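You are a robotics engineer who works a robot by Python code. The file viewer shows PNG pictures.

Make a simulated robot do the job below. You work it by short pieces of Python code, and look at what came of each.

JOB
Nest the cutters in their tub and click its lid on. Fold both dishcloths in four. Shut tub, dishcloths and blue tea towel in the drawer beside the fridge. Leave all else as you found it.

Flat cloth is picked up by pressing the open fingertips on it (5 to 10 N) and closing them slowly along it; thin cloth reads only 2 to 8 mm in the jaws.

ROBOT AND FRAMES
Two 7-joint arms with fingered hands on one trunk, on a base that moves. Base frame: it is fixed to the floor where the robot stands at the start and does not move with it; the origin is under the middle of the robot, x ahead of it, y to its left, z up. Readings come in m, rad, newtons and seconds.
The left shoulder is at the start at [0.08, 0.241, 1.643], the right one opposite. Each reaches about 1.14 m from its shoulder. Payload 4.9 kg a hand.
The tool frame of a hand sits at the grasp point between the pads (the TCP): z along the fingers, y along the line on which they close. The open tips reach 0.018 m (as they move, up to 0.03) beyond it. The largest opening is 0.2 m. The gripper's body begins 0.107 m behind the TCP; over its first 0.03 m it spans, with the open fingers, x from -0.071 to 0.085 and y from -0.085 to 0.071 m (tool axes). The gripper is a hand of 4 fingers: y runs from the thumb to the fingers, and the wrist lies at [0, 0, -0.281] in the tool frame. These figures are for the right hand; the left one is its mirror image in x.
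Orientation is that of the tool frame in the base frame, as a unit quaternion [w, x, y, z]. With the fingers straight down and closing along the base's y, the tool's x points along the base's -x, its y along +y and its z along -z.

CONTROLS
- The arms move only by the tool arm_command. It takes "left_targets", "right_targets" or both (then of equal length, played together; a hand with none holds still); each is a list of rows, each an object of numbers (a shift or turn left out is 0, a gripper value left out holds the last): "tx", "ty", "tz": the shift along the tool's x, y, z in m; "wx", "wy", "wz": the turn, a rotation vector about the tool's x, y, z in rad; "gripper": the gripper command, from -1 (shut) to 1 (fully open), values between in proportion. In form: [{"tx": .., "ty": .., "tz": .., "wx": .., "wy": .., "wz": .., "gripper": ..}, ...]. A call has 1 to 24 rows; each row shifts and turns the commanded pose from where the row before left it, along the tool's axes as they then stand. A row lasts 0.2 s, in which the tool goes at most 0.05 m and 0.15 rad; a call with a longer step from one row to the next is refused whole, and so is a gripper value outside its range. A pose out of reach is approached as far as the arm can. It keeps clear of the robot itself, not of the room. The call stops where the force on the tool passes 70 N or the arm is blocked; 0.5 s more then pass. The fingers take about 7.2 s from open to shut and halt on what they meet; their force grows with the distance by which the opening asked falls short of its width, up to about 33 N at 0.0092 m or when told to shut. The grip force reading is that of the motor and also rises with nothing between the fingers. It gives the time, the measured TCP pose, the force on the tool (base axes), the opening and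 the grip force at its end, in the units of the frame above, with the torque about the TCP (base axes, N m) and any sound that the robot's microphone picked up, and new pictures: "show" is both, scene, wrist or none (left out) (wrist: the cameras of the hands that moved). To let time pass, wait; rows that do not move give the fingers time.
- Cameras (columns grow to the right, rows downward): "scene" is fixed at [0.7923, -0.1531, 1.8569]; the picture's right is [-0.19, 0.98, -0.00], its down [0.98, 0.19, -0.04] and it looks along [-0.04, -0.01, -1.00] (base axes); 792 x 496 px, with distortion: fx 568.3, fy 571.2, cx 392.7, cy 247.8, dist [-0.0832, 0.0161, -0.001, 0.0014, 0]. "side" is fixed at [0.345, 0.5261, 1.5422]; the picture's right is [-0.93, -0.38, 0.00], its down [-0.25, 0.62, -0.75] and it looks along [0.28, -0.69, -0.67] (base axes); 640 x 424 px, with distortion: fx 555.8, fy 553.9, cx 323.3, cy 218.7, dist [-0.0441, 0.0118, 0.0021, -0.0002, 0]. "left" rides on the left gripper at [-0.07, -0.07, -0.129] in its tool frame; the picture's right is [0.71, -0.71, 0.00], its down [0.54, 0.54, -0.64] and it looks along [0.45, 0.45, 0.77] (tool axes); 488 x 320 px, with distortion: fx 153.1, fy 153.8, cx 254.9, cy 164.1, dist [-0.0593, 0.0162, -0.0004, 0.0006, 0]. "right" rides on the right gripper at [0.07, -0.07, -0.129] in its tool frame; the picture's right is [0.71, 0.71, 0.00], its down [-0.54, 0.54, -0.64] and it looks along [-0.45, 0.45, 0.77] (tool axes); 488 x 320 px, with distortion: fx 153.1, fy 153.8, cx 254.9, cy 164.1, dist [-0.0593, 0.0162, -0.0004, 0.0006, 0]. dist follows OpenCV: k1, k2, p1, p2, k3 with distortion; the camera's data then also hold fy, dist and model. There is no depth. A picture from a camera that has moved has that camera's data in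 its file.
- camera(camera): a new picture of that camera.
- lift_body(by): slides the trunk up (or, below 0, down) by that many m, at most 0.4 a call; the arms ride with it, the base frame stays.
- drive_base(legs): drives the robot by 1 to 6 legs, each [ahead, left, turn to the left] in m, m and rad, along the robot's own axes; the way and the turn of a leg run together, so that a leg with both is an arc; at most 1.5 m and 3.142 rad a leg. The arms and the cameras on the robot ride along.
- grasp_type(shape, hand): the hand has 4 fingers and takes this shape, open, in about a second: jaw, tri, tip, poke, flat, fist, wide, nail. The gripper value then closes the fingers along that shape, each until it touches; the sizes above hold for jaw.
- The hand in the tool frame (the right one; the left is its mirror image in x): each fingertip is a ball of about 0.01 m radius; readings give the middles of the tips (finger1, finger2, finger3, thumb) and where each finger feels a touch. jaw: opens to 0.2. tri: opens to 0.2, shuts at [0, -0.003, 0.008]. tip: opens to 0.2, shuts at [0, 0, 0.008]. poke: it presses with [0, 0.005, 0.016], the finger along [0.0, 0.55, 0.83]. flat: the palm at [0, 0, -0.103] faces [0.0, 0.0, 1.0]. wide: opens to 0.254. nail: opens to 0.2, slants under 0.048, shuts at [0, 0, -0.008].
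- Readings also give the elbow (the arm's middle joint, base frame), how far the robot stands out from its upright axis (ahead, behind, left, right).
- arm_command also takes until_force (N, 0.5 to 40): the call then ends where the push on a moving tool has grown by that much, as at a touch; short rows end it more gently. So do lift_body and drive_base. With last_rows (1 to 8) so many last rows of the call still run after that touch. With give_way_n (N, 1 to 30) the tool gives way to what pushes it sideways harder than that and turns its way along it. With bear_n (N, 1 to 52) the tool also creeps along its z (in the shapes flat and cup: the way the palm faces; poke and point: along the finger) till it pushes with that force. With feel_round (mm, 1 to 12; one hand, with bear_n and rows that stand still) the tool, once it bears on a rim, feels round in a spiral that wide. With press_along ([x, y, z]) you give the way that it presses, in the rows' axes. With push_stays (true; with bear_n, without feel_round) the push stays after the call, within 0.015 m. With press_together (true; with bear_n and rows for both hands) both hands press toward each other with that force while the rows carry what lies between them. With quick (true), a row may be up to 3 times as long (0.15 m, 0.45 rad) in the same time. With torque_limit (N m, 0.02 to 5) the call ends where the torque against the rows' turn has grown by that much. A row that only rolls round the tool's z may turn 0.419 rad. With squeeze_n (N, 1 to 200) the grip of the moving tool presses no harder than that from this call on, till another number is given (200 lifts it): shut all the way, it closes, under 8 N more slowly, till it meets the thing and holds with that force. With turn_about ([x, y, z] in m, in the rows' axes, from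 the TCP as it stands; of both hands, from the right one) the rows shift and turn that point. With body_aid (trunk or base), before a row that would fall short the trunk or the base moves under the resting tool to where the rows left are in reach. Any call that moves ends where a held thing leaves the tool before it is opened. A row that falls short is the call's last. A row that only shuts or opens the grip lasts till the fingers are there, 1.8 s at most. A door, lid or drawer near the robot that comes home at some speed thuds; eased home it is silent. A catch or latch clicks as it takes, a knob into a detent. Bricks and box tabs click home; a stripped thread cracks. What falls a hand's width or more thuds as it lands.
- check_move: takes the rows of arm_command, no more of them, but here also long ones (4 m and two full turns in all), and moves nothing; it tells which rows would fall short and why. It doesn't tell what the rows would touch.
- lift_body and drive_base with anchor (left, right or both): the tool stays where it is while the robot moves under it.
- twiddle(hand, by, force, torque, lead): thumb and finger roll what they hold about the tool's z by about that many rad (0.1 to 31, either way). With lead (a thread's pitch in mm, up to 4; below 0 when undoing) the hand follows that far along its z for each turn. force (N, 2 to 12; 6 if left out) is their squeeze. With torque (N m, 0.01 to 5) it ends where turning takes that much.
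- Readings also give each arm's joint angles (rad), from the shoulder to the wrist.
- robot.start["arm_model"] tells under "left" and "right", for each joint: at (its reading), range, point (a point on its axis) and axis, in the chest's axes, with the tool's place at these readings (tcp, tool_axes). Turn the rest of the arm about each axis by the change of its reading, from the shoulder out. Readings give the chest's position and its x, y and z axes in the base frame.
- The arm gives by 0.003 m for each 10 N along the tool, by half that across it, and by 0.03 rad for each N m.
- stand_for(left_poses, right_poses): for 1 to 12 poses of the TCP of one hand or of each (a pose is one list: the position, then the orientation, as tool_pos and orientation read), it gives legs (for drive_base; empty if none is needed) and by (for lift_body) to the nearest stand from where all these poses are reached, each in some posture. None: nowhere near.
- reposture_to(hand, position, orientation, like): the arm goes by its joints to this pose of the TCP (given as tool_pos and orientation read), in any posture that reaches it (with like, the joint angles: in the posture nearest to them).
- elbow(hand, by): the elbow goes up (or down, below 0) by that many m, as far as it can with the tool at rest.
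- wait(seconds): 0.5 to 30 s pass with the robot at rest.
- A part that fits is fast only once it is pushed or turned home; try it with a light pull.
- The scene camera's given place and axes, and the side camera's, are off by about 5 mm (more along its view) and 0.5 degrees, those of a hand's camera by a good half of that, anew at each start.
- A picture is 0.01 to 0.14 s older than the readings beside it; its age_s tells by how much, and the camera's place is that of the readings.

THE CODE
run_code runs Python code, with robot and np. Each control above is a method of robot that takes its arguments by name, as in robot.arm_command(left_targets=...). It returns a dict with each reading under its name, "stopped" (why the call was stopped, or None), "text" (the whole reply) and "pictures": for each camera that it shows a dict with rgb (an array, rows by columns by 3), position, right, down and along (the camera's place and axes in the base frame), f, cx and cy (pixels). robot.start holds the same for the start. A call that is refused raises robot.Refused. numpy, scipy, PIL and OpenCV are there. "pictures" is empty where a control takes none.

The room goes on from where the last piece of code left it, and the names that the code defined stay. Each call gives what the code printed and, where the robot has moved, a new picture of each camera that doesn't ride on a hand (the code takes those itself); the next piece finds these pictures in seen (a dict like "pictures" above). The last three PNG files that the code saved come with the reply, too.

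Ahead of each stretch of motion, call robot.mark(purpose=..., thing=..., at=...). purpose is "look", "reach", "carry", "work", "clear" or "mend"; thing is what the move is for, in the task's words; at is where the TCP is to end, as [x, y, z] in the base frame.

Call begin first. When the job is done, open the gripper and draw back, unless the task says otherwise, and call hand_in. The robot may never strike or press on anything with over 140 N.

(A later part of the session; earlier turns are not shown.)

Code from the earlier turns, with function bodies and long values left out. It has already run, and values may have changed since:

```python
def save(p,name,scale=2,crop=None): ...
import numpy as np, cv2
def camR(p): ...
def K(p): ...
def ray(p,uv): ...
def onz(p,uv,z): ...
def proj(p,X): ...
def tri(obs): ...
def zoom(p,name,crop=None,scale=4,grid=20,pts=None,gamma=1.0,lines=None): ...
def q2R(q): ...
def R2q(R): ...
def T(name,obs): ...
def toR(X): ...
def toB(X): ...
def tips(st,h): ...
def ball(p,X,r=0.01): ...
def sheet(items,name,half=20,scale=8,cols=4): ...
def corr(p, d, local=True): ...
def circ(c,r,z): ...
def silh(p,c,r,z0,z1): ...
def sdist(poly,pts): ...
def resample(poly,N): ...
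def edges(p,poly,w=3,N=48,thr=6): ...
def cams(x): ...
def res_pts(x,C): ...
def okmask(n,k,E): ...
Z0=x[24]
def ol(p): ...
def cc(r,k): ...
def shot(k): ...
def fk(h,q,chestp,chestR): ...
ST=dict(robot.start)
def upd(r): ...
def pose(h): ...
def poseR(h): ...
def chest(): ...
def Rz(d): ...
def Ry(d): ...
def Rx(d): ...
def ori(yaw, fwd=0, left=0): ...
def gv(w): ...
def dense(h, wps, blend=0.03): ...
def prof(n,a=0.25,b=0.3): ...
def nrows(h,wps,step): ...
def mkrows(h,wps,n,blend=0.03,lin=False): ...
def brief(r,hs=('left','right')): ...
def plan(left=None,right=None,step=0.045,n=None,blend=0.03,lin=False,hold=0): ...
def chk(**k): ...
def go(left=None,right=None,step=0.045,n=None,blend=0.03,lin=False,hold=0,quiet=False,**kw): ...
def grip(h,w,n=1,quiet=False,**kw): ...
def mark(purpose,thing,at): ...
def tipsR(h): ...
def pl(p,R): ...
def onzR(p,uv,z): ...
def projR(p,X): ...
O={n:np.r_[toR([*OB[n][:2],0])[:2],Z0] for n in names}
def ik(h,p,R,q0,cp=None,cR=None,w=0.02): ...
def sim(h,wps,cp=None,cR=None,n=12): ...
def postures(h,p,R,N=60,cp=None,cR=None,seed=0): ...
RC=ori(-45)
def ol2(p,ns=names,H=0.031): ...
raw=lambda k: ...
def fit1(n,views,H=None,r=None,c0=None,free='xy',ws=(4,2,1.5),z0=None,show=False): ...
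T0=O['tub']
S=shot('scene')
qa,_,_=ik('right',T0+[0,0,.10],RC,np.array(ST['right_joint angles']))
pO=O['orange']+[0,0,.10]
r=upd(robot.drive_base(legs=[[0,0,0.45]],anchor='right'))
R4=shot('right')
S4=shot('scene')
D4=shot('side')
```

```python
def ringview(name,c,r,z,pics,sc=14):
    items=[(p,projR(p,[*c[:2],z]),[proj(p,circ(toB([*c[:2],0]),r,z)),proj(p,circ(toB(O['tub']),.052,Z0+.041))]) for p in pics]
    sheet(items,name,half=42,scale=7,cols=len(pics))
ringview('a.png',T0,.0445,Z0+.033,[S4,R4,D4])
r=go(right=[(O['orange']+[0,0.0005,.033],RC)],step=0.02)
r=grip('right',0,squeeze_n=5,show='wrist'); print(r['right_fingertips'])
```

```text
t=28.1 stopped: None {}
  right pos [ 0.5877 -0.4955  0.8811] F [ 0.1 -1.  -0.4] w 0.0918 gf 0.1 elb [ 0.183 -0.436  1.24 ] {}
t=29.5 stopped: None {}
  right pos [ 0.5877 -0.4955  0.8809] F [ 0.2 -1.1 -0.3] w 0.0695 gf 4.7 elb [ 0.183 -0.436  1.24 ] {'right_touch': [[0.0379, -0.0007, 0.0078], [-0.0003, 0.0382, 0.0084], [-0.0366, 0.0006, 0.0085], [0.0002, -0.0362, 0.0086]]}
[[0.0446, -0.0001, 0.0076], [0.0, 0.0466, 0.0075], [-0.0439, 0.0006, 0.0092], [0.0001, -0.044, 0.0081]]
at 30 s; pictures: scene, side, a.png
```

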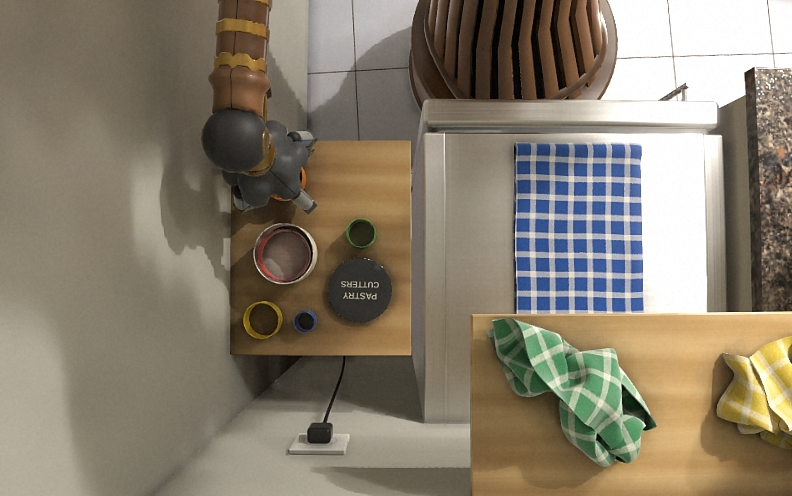

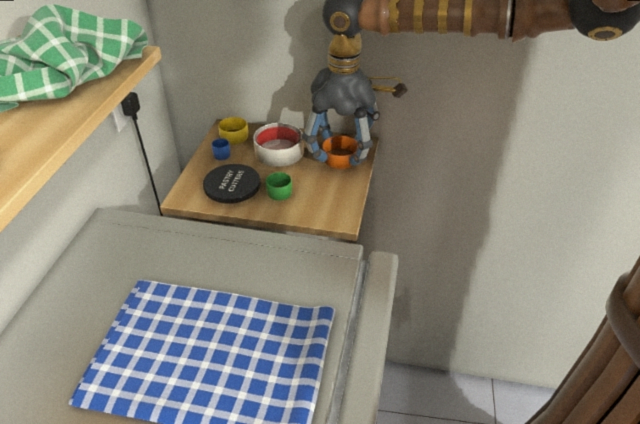

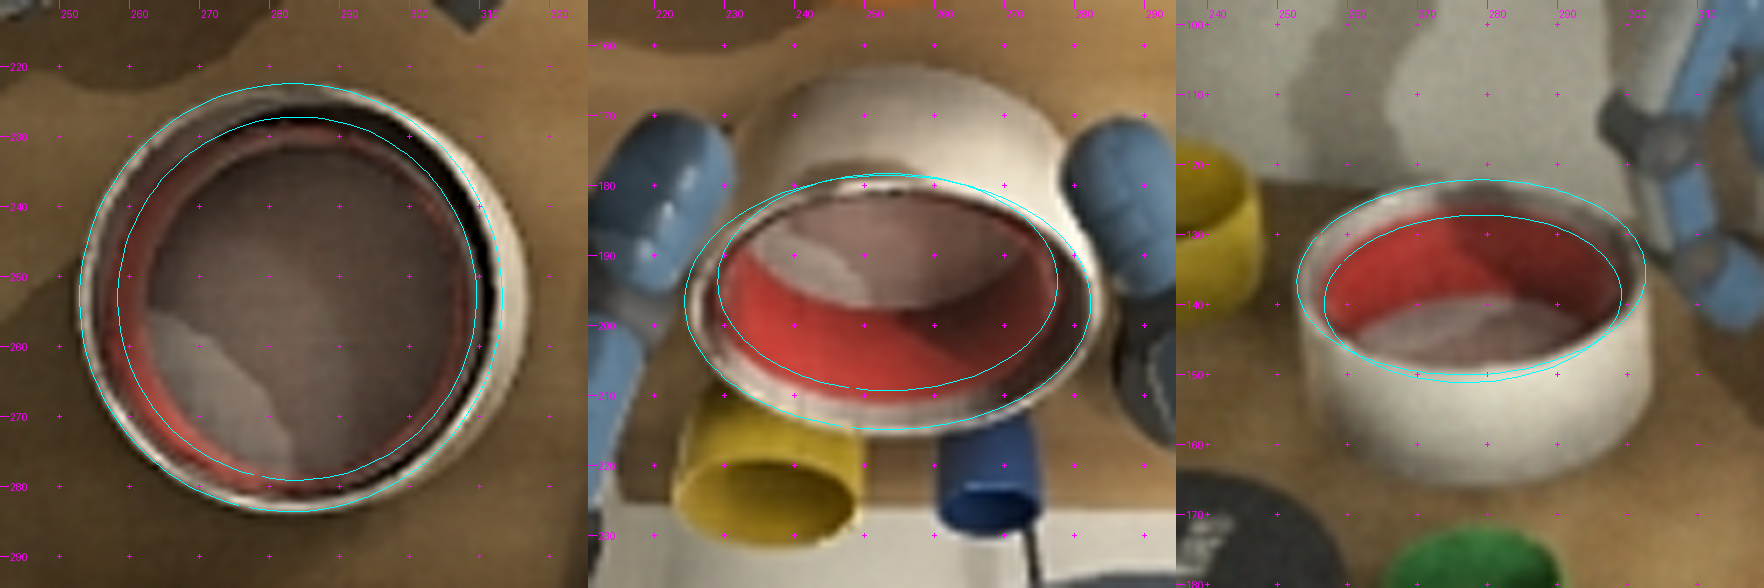

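```python
def held_off():
    t=np.array(ST['right_fingertips']); p,R=poseR('right')
    return R@np.array([(t[0,0]+t[2,0])/2,(t[1,1]+t[3,1])/2,0])
p,_=poseR('right'); c=T0+[.002,-.0013,0]-held_off()
mark('carry','orange cutter',c+[0,0,.061])
r=go(right=[(p+[0,0,.064],RC),(c+[0,0,.097],None),(c+[0,0,.061],None)],step=0.03,blend=0.02,show='wrist')
zoom(cc(r,'right'),'a.png',(180,80,330,200),7,gamma=0.8); print(r['right_joint angles'])
```

```text
t=31.8 stopped: None {}
  right pos [ 0.7228 -0.4926  0.9105] F [-0.2 -1.1  7.1] w 0.0701 gf 5.0 elb [ 0.313 -0.462  1.256] {'right_touch': [[0.0386, -0.0013, 0.0086], [0.0002, 0.0379, 0.0077], [-0.0391, -0.003, 0.0129], [0.0008, -0.0372, 0.0093]]}
[-1.101, -0.822, 1.503, 1.518, 0.82, -1.485, -0.78]
at 32 s; pictures: scene, side, a.png
```

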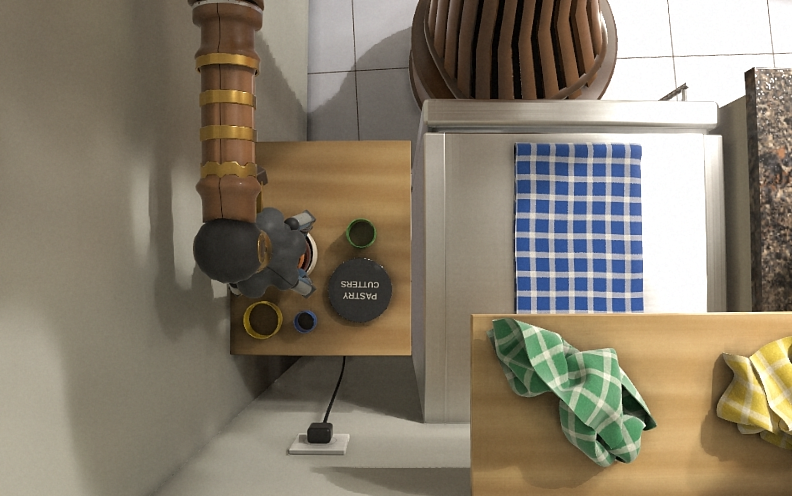

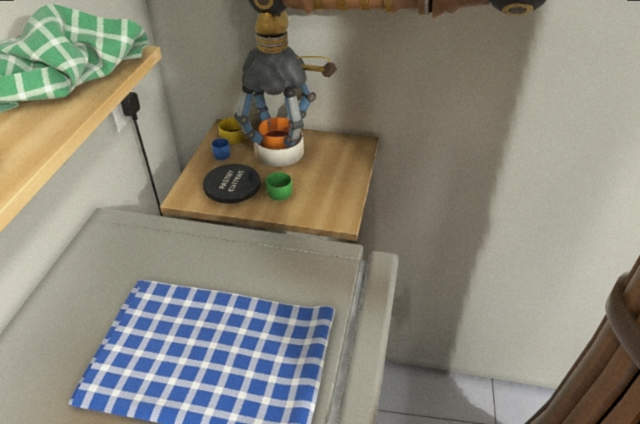

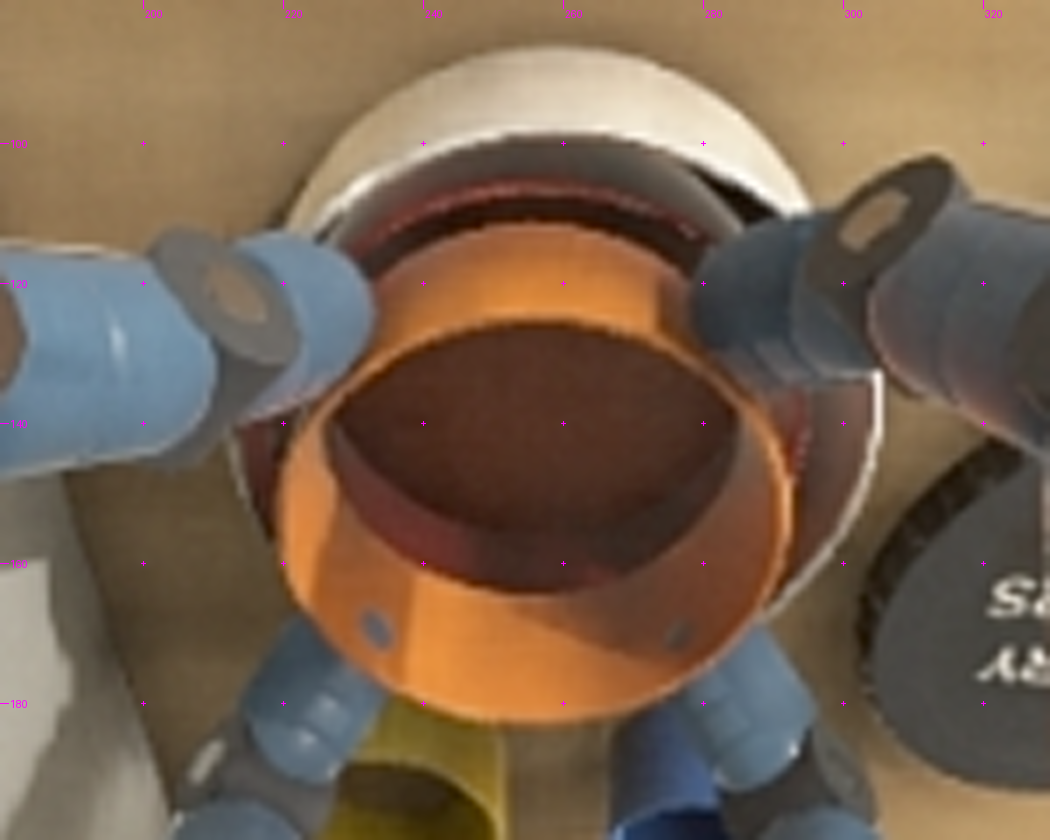

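```python
p,_=poseR('right')
mark('clear','orange cutter',p+[0,0,.002])
r=go(right=[(p+[0,0,.002],None,0.081)],n=1,hold=3,show='wrist')
zoom(cc(r,'right'),'a.png',(180,80,330,220),7,gamma=0.8)
print(r['text'].split('\n')[-1])
WY=[(T0+[0.005,0,.092],None,0.078),(O['yellow']+[0,0,.085],ori(-45,0,-8)),(O['yellow']+[0,0,.036],None)]
chk(right=WY); sim('right',WY,n=5)
```

```text
t=33.1 stopped: None {}
  right pos [ 0.7223 -0.4922  0.911 ] F [-0.9 -1.8  1.2] w 0.0811 gf 0.1 elb [ 0.312 -0.462  1.256] {'right_touch': [[0.0517, -0.0061, 0.0186], [-0.0023, 0.0503, 0.0183], None, None]}
chest axes: [[0.793, 0.6092, -0.001], [-0.6092, 0.793, 0.0012], [0.0015, -0.0003, 1.0]]
6 rows: every row is in reach
right fingertips at the last pose, as now bent (base frame): [[0.879, -0.337, 0.869], [0.95, -0.322, 0.87], [0.963, -0.392, 0.88], [0.893, -0.406, 0.88]]
[ 0.73 -0.49  0.93] [-1.13 -0.84  1.53  1.54  0.84 -1.52 -0.76] 0.0 [ 0.32 -0.47  1.26]
[ 0.77 -0.51  0.94] [-1.25 -0.88  1.57  1.43  0.83 -1.49 -0.75] 0.0 [ 0.36 -0.47  1.28]
[ 0.82 -0.52  0.93] [-1.39 -0.92  1.62  1.28  0.82 -1.44 -0.75] 0.0 [ 0.41 -0.47  1.29]
[ 0.84 -0.53  0.9 ] [-1.48 -0.92  1.63  1.14  0.8  -1.36 -0.77] 0.0 [ 0.44 -0.45  1.29]
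[ 0.84 -0.53  0.88] [-1.5  -0.9   1.63  1.08  0.8  -1.32 -0.78] 0.0 [ 0.44 -0.45  1.29]
at 33 s; pictures: scene, side, a.png
```

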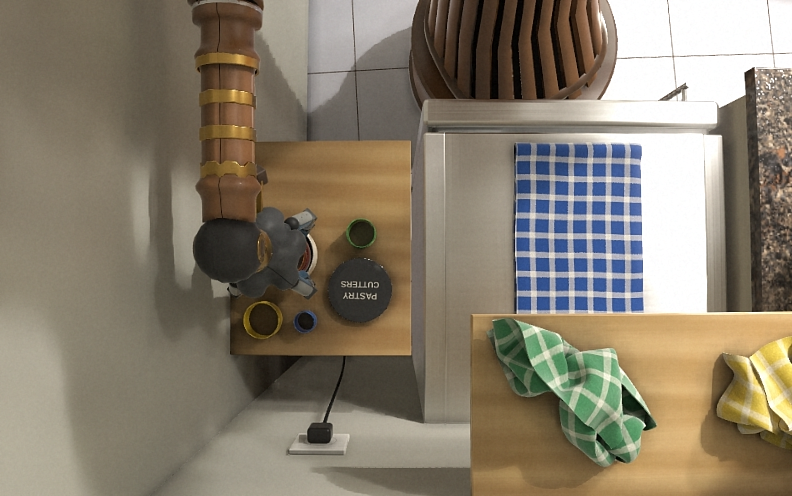

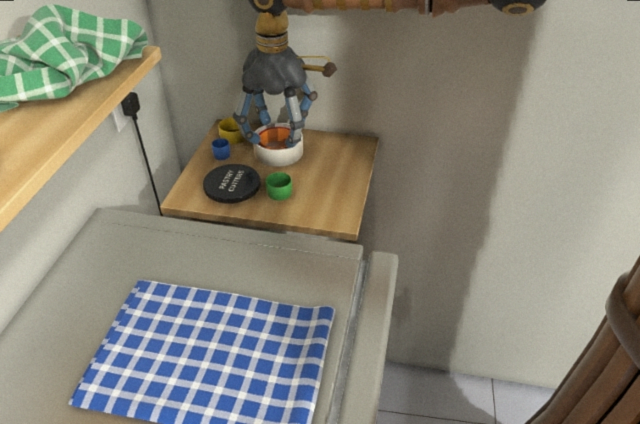

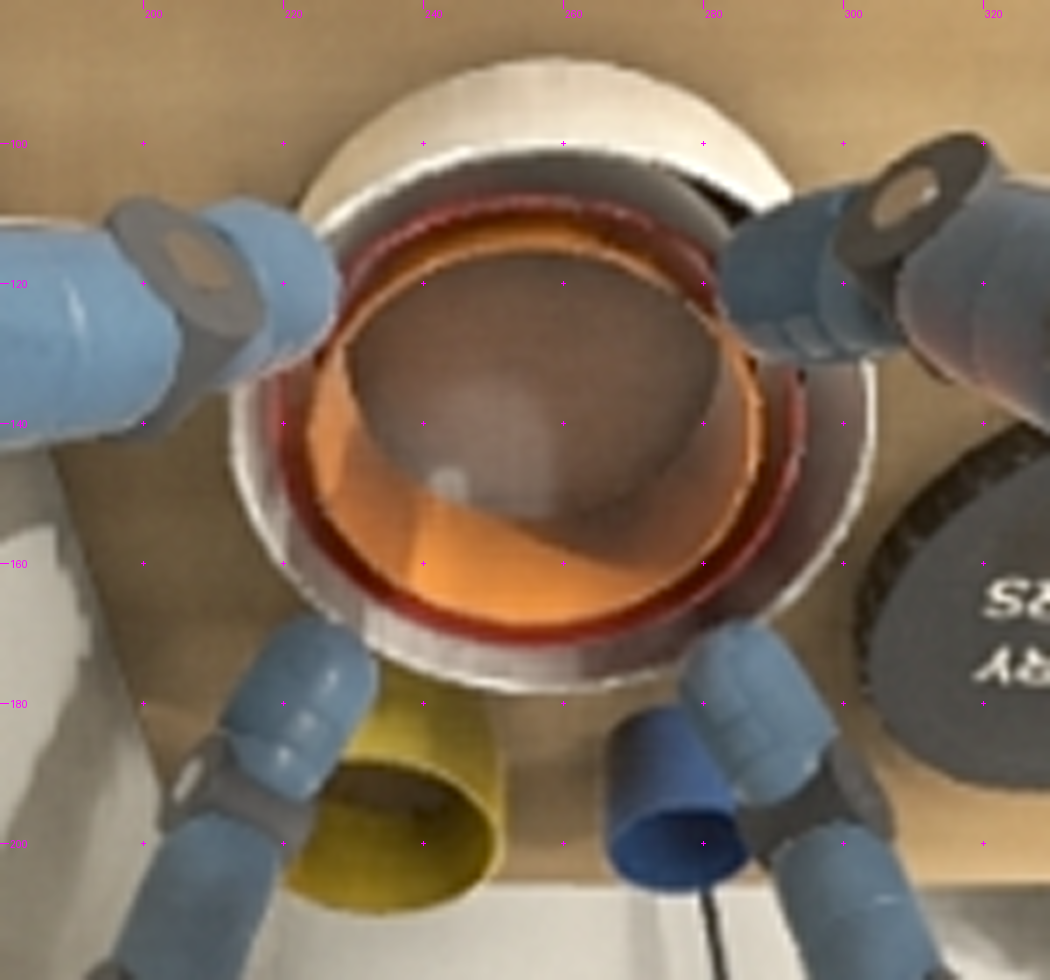

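```python
S5=shot('scene'); D5=shot('side')
p,R=poseR('right')
def toolpt(a): return p+R@np.array(a)
pts=[]
for rr in (0.06,0.07,0.08,0.09,0.10):
    for zz in (-0.02,-0.04,-0.06):
        pts+=[toolpt([0,rr,zz]),toolpt([rr,0,zz])]
zoom(D5,'a.png',(225,40,335,165),9,grid=10,pts=projR(D5,np.array(pts)))
zoom(S5,'b.png',(210,190,340,320),8,grid=10,pts=projR(S5,np.array(pts)))
```

```text
at 33 s; pictures: a.png, b.png
```

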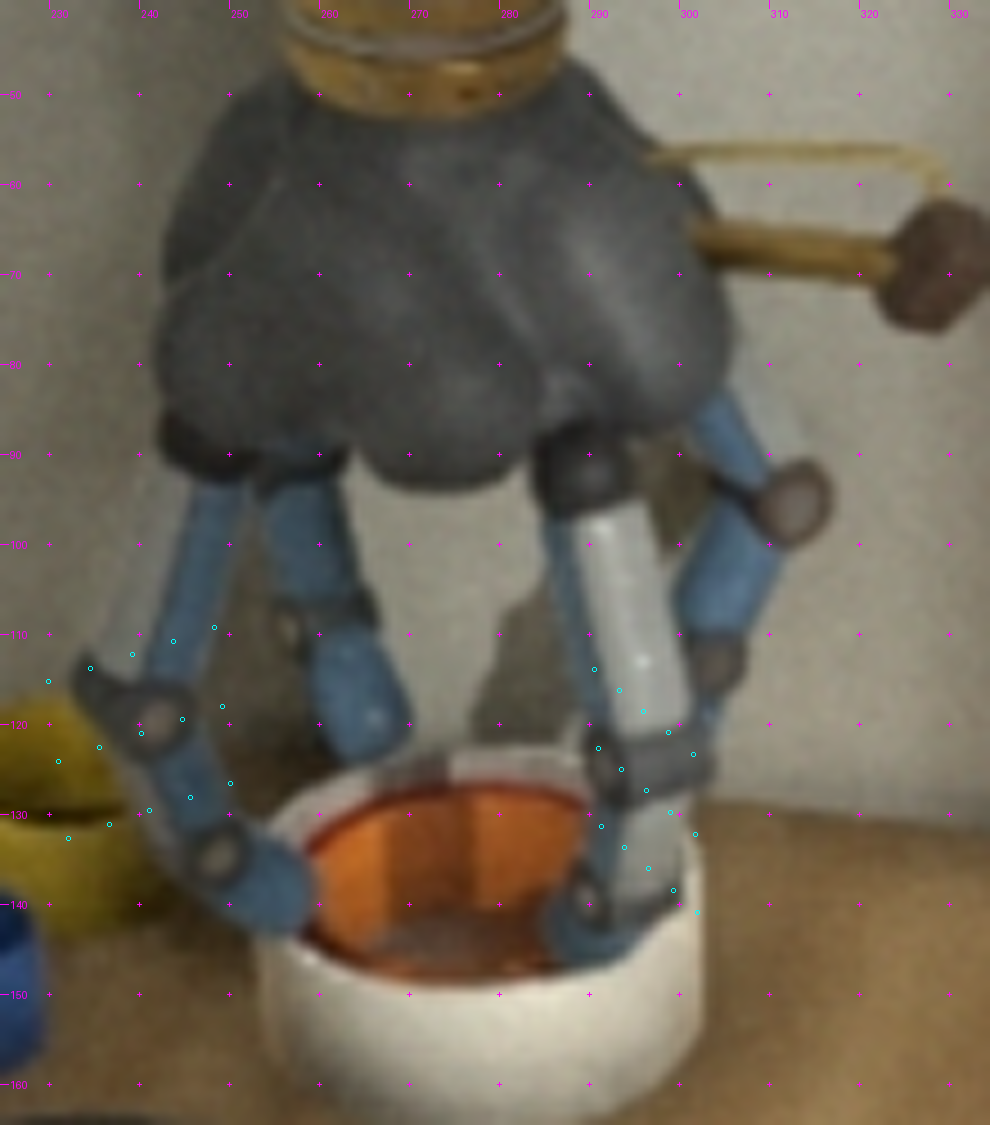

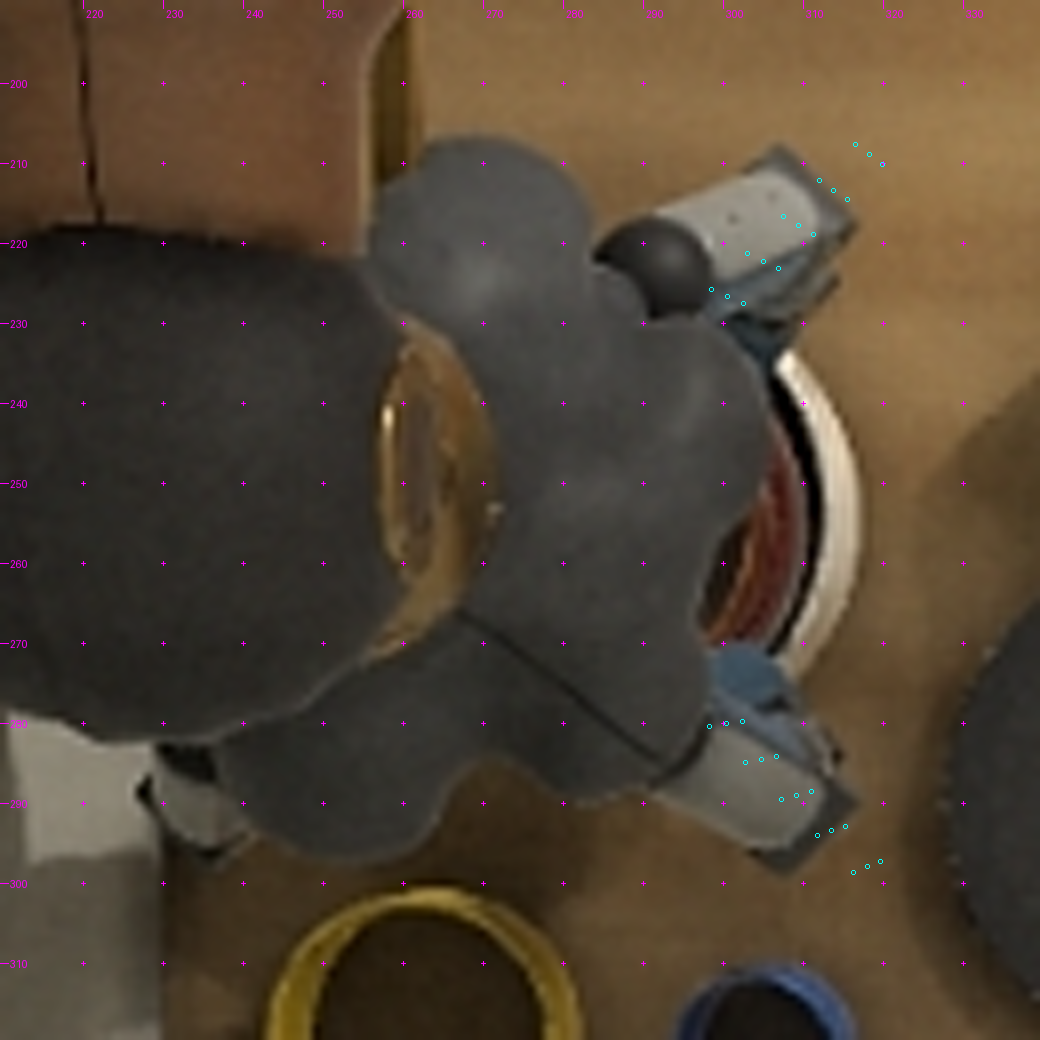

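```python
Z0=0.850
for n in O: O[n][2]=Z0
T0=O['tub']; Y=O['yellow']+[0,.0155,0]
mark('reach','yellow cutter',Y+[0,0,.032])
r=go(right=[(T0+[0.008,0,.088],RC,0.088),(Y+[0,0,.08],None),(Y+[0,0,.06],None)],step=0.03,blend=0.02,show='wrist')
R6=cc(r,'right'); S6=shot('scene')
zoom(R6,'a.png',(130,40,380,250),5,gamma=0.8,lines=ol2(R6,['yellow','blue'],H=.03))
zoom(S6,'b.png',(180,210,400,380),6,lines=ol2(S6,['tub'],H=.03))
```

```text
t=35.0 stopped: None {}
  right pos [ 0.8353 -0.5162  0.9089] F [-0.1 -1.5  0.7] w 0.0885 gf 0.0 elb [ 0.436 -0.454  1.29 ] {}
at 35 s; pictures: scene, side, a.png, b.png
```

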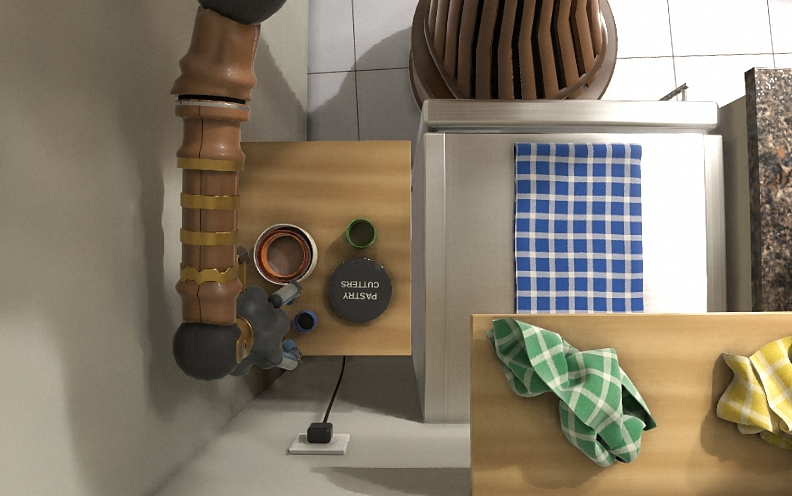

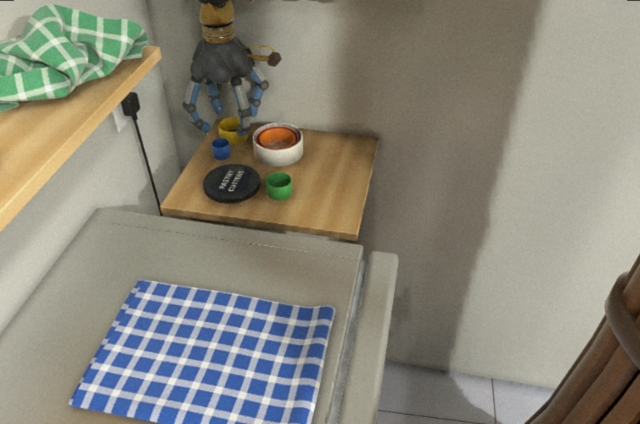

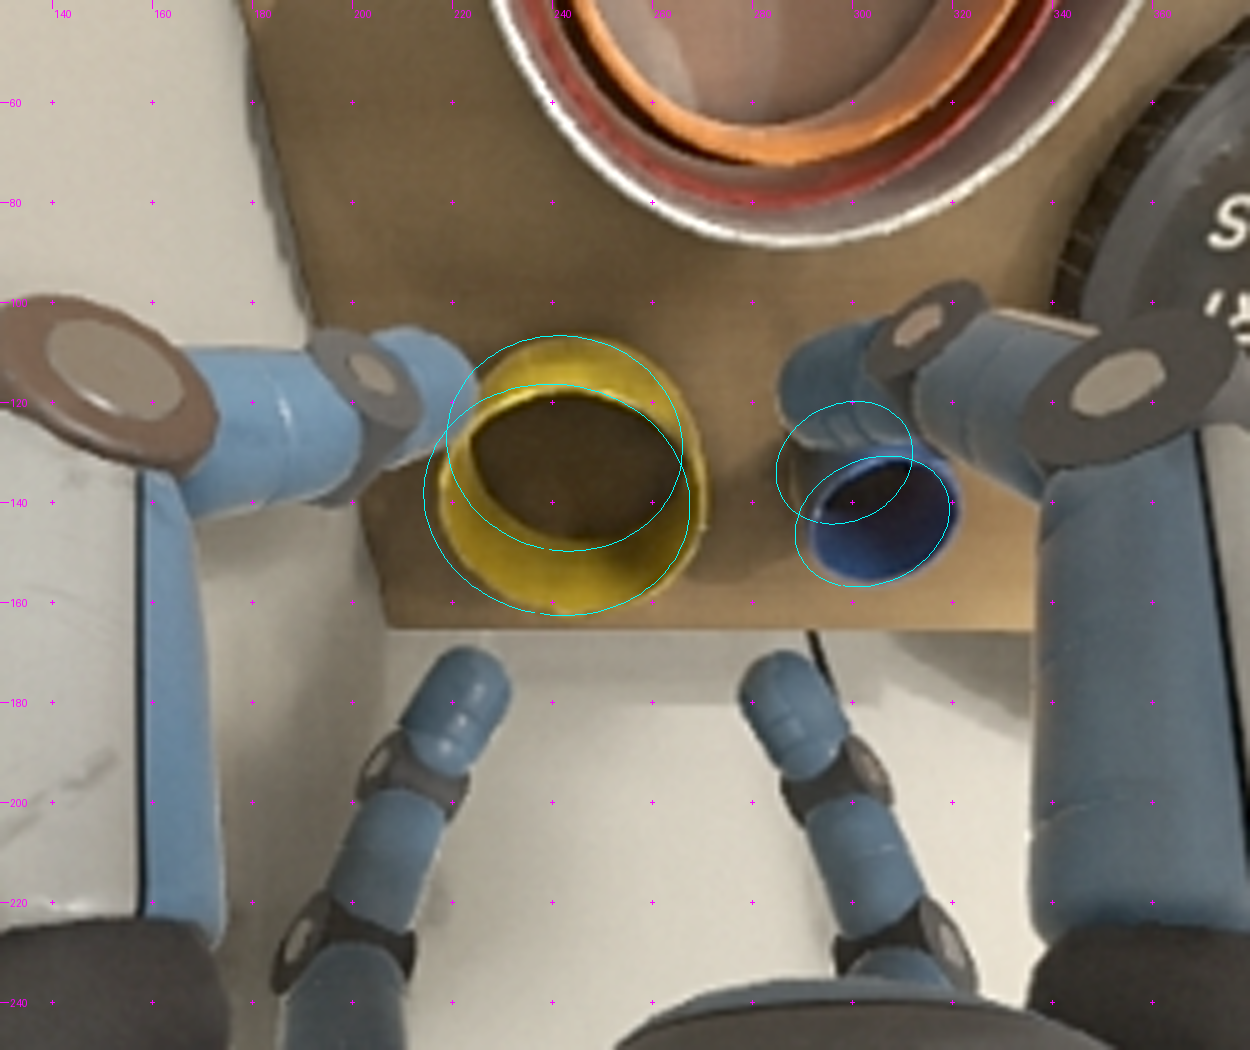

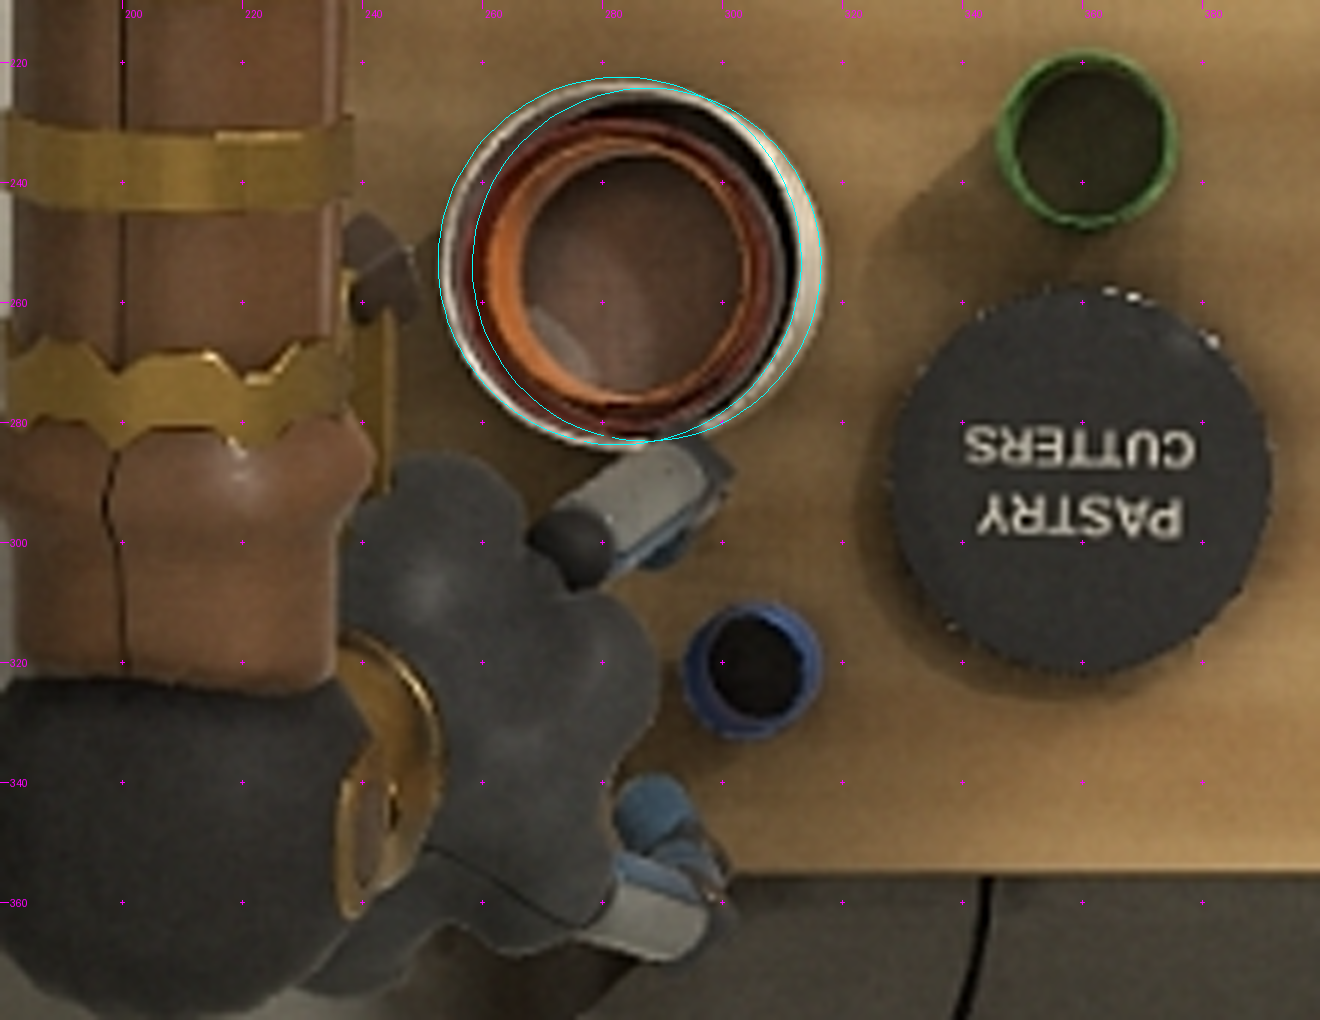

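```python
r=go(right=[(Y+[0,0,.0325],RC)],step=0.015)
r=grip('right',0,squeeze_n=5,show='wrist'); print(r['right_fingertips'])
zoom(cc(r,'right'),'a.png',(180,80,330,220),7,gamma=0.8)
```

```text
t=35.9 stopped: None {}
  right pos [ 0.8347 -0.5154  0.8819] F [ 0.1 -1.1  0.1] w 0.0885 gf 0.3 elb [ 0.439 -0.446  1.283] {}
t=38.1 stopped: None {}
  right pos [ 0.8352 -0.5158  0.8822] F [-0.2 -1.6 -0.1] w 0.0623 gf 4.8 elb [ 0.439 -0.446  1.283] {'right_touch': [[0.0258, -0.0008, 0.0077], [-0.0018, 0.027, 0.0081], [-0.0361, -0.0013, 0.008], [-0.0016, -0.0355, 0.0079]]}
[[0.0339, -0.0001, 0.0075], [-0.0002, 0.0346, 0.0082], [-0.0433, -0.0001, 0.0086], [-0.0003, -0.0419, 0.0085]]
at 38 s; pictures: scene, side, a.png
```

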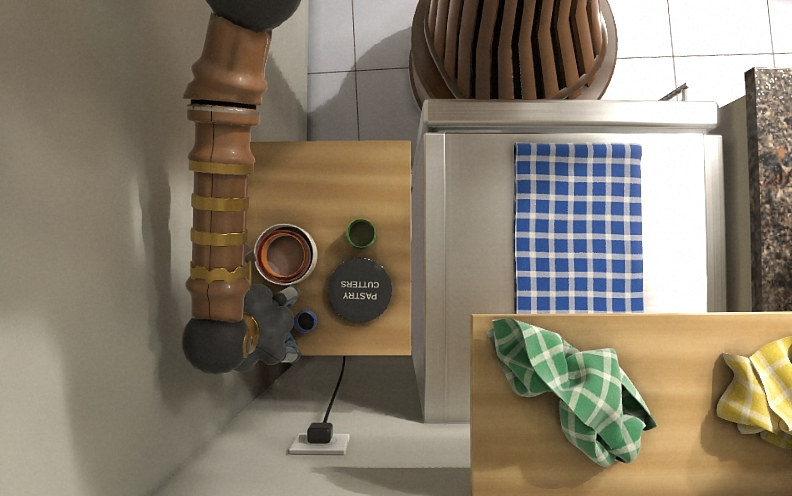

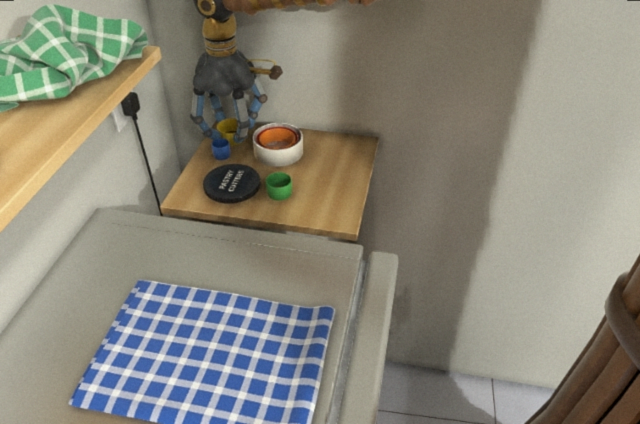

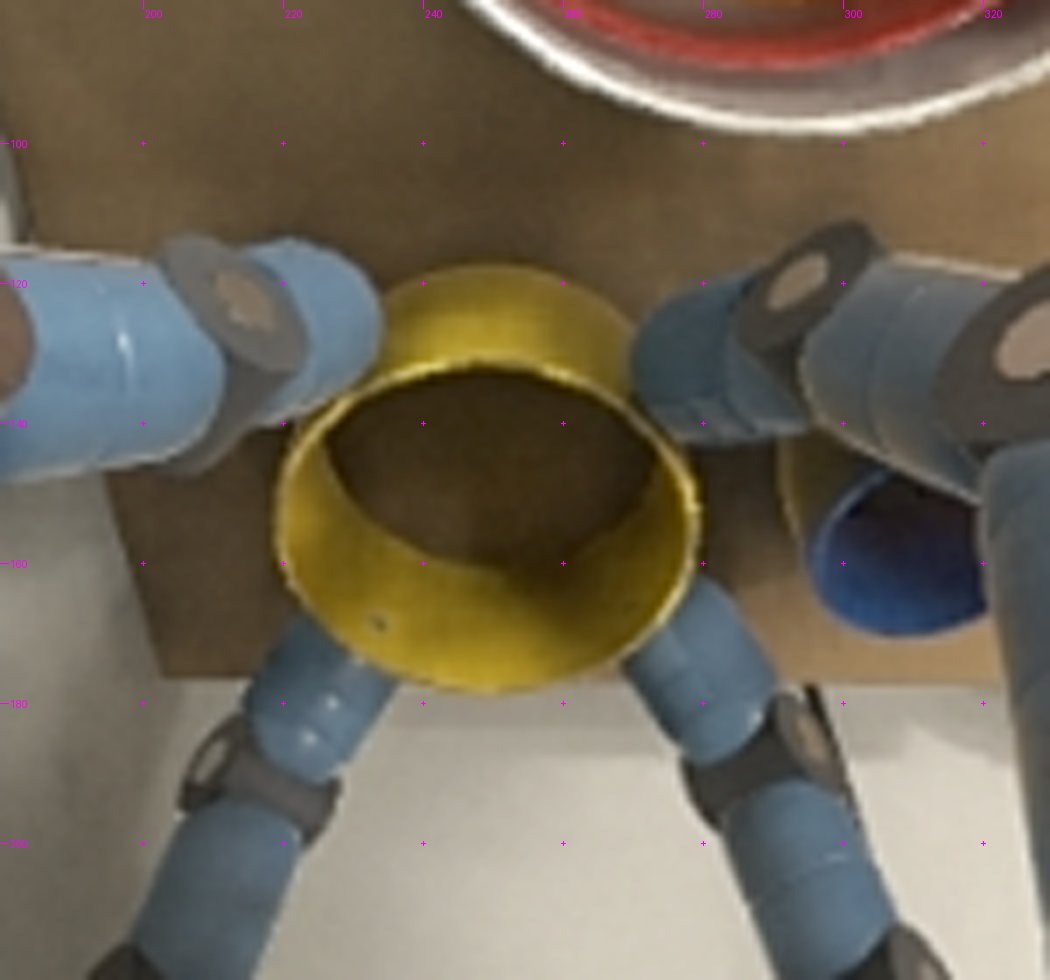

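```python
c0=onzR(S6,(283.2,254.8),.883); print(c0)
p,_=poseR('right'); c=np.r_[c0[:2],Z0]+[0,.0015,0]-held_off()
mark('carry','yellow cutter',c+[0,0,.061])
r=go(right=[(p+[0,0.003,.064],RC),(c+[0,0,.096],None),(c+[0,0,.061],None)],step=0.028,blend=0.02,show='wrist')
zoom(cc(r,'right'),'a.png',(180,80,330,200),7,gamma=0.8); print(r['right_fingertips'])
```

```text
[ 0.7232 -0.4908  0.883 ]
t=40.6 stopped: None {}
  right pos [ 0.7223 -0.4839  0.9107] F [-1.2 -1.  -0.3] w 0.0619 gf 5.1 elb [ 0.31  -0.458  1.252] {'right_touch': [[0.0263, -0.0009, 0.0081], [-0.0024, 0.0274, 0.0081], [-0.0361, -0.0022, 0.0086], [-0.0005, -0.0347, 0.0085]]}
[[0.0339, -0.0001, 0.0075], [-0.0002, 0.0346, 0.0082], [-0.0433, -0.0001, 0.0086], [-0.0003, -0.0419, 0.0085]]
at 41 s; pictures: scene, side, a.png
```

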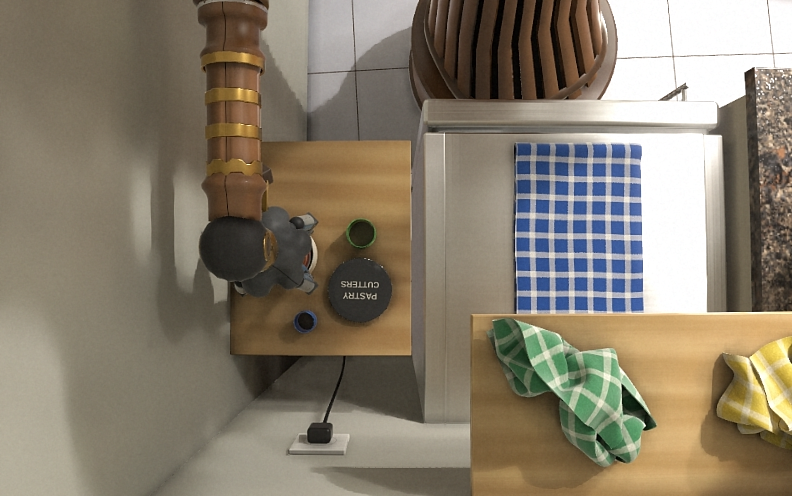

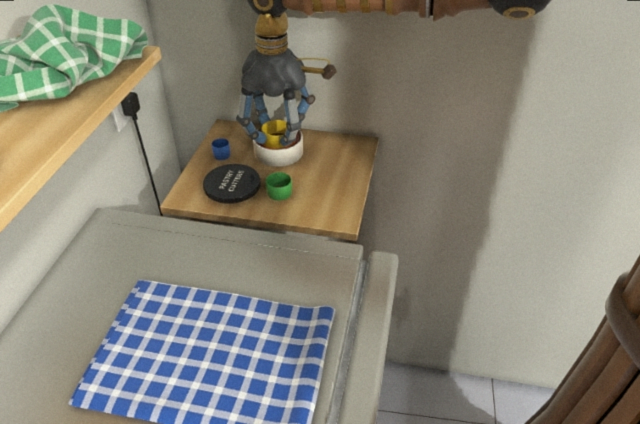

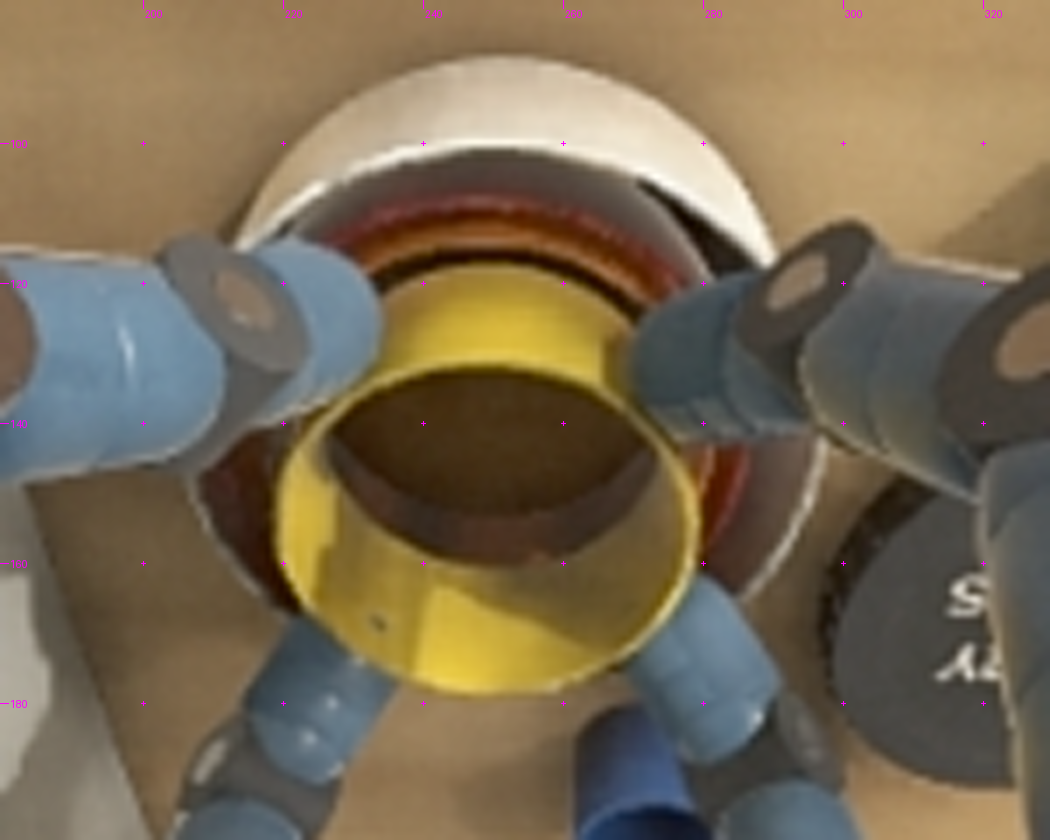

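```python
p,_=poseR('right')
mark('clear','yellow cutter',p)
r=grip('right',0.075,show='wrist'); print(r['right_fingertips'])
zoom(cc(r,'right'),'a.png',(180,80,330,200),7,gamma=0.8)
S=shot('scene'); D=shot('side')
for n in ('green','blue'): fit1(n,[(S,None)],H=.03,ws=(1.5,1.2))
```

```text
t=41.8 stopped: None {}
  right pos [ 0.7223 -0.4838  0.9109] F [-0.9 -1.4  0.2] w 0.0749 gf 0.1 elb [ 0.31  -0.458  1.252] {'right_touch': [[0.0464, 0.0058, 0.0192], None, None, None]}
[[0.0452, -0.0004, 0.0072], [0.0005, 0.0471, 0.0081], [-0.0479, 0.0004, 0.008], [-0.0003, -0.0473, 0.0079]]
green [ 0.6856 -0.3579] [0.025 0.03 ] [39] 9.1
blue [ 0.8384 -0.4558] [0.0185 0.03  ] [55] 7.8
at 42 s; pictures: scene, side, a.png
```

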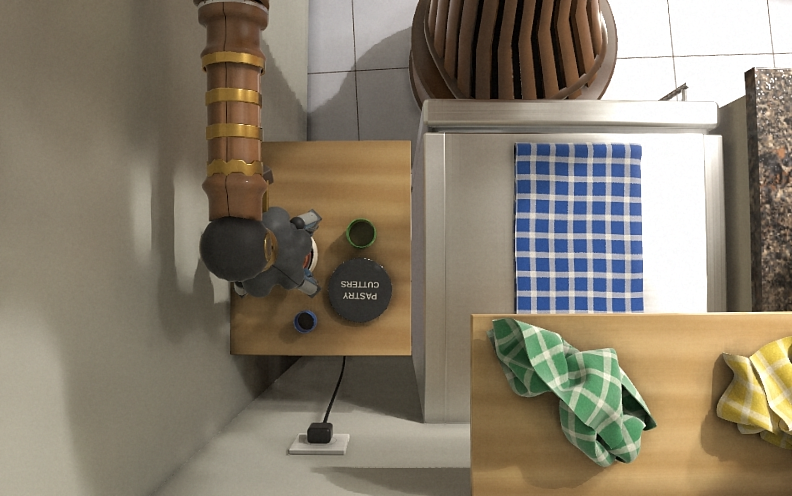

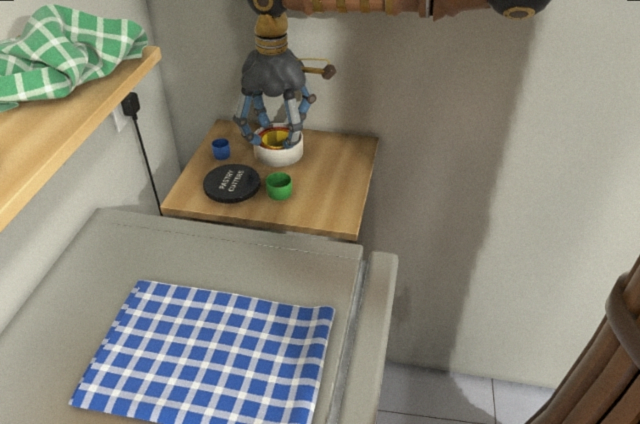

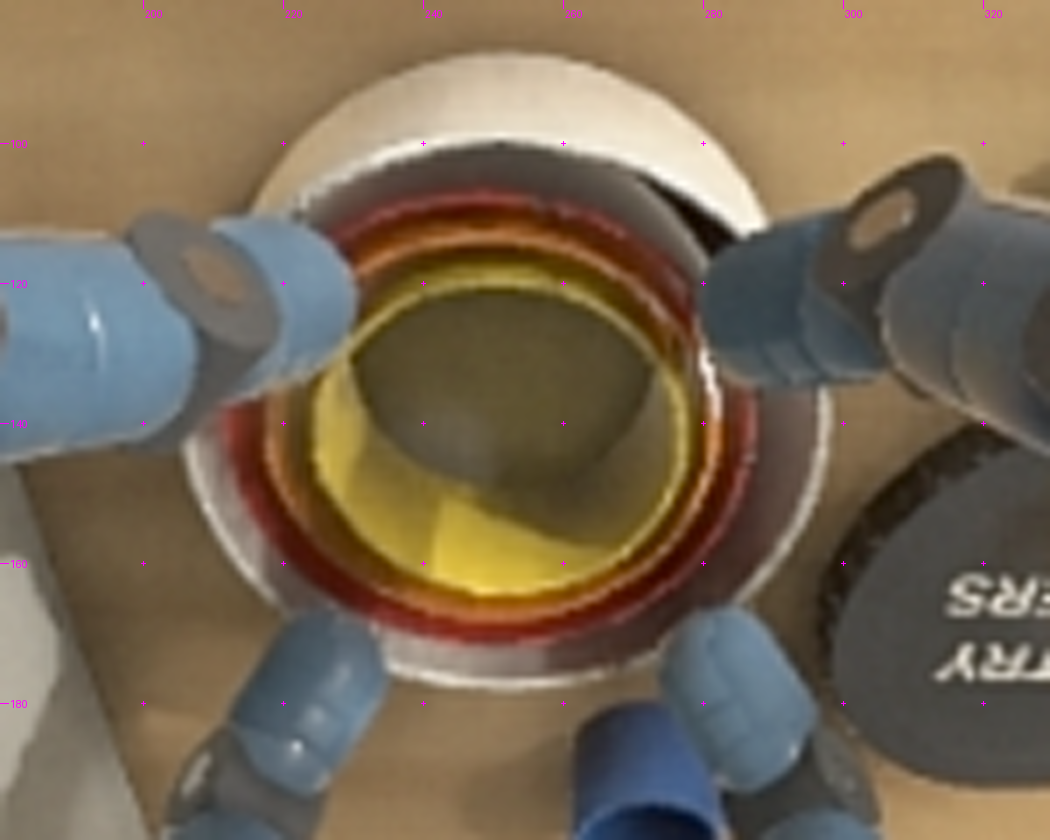

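```python
p,_=poseR('right'); G=O['green']+[0,.0015,0]
mark('reach','green cutter',G+[0,0,.032])
r=go(right=[(p+[0,0.004,.027],RC,0.066),(G+[0,0,.075],None),(G+[0,0,.0325],None)],step=0.03,blend=0.02,show='wrist')
zoom(cc(r,'right'),'a.png',(180,80,330,220),5,gamma=0.8,lines=ol2(cc(r,'right'),['green'],H=.03))
r=grip('right',0,squeeze_n=5,show='wrist'); print(r['right_fingertips'])
S7=shot('scene'); zoom(S7,'b.png',(245,215,330,295),10,grid=10)
```

```text
t=44.1 stopped: None {}
  right pos [ 0.6854 -0.3566  0.8827] F [-0.3 -1.2 -0.3] w 0.0646 gf 0.0 elb [ 0.276 -0.417  1.213] {}
t=45.3 stopped: None {}
  right pos [ 0.6855 -0.3566  0.8827] F [ 0.6 -1.3 -0.4] w 0.0445 gf 5.4 elb [ 0.276 -0.417  1.213] {'right_touch': [[0.0258, 0.0017, 0.0098], [-0.0001, 0.0262, 0.0079], [-0.0253, 0.0006, 0.0086], [-0.0018, -0.0246, 0.0074]]}
[[0.0319, -0.0006, 0.0082], [0.0, 0.0324, 0.0087], [-0.0326, 0.0004, 0.0078], [0.0001, -0.032, 0.0081]]
at 45 s; pictures: scene, side, a.png, b.png
```

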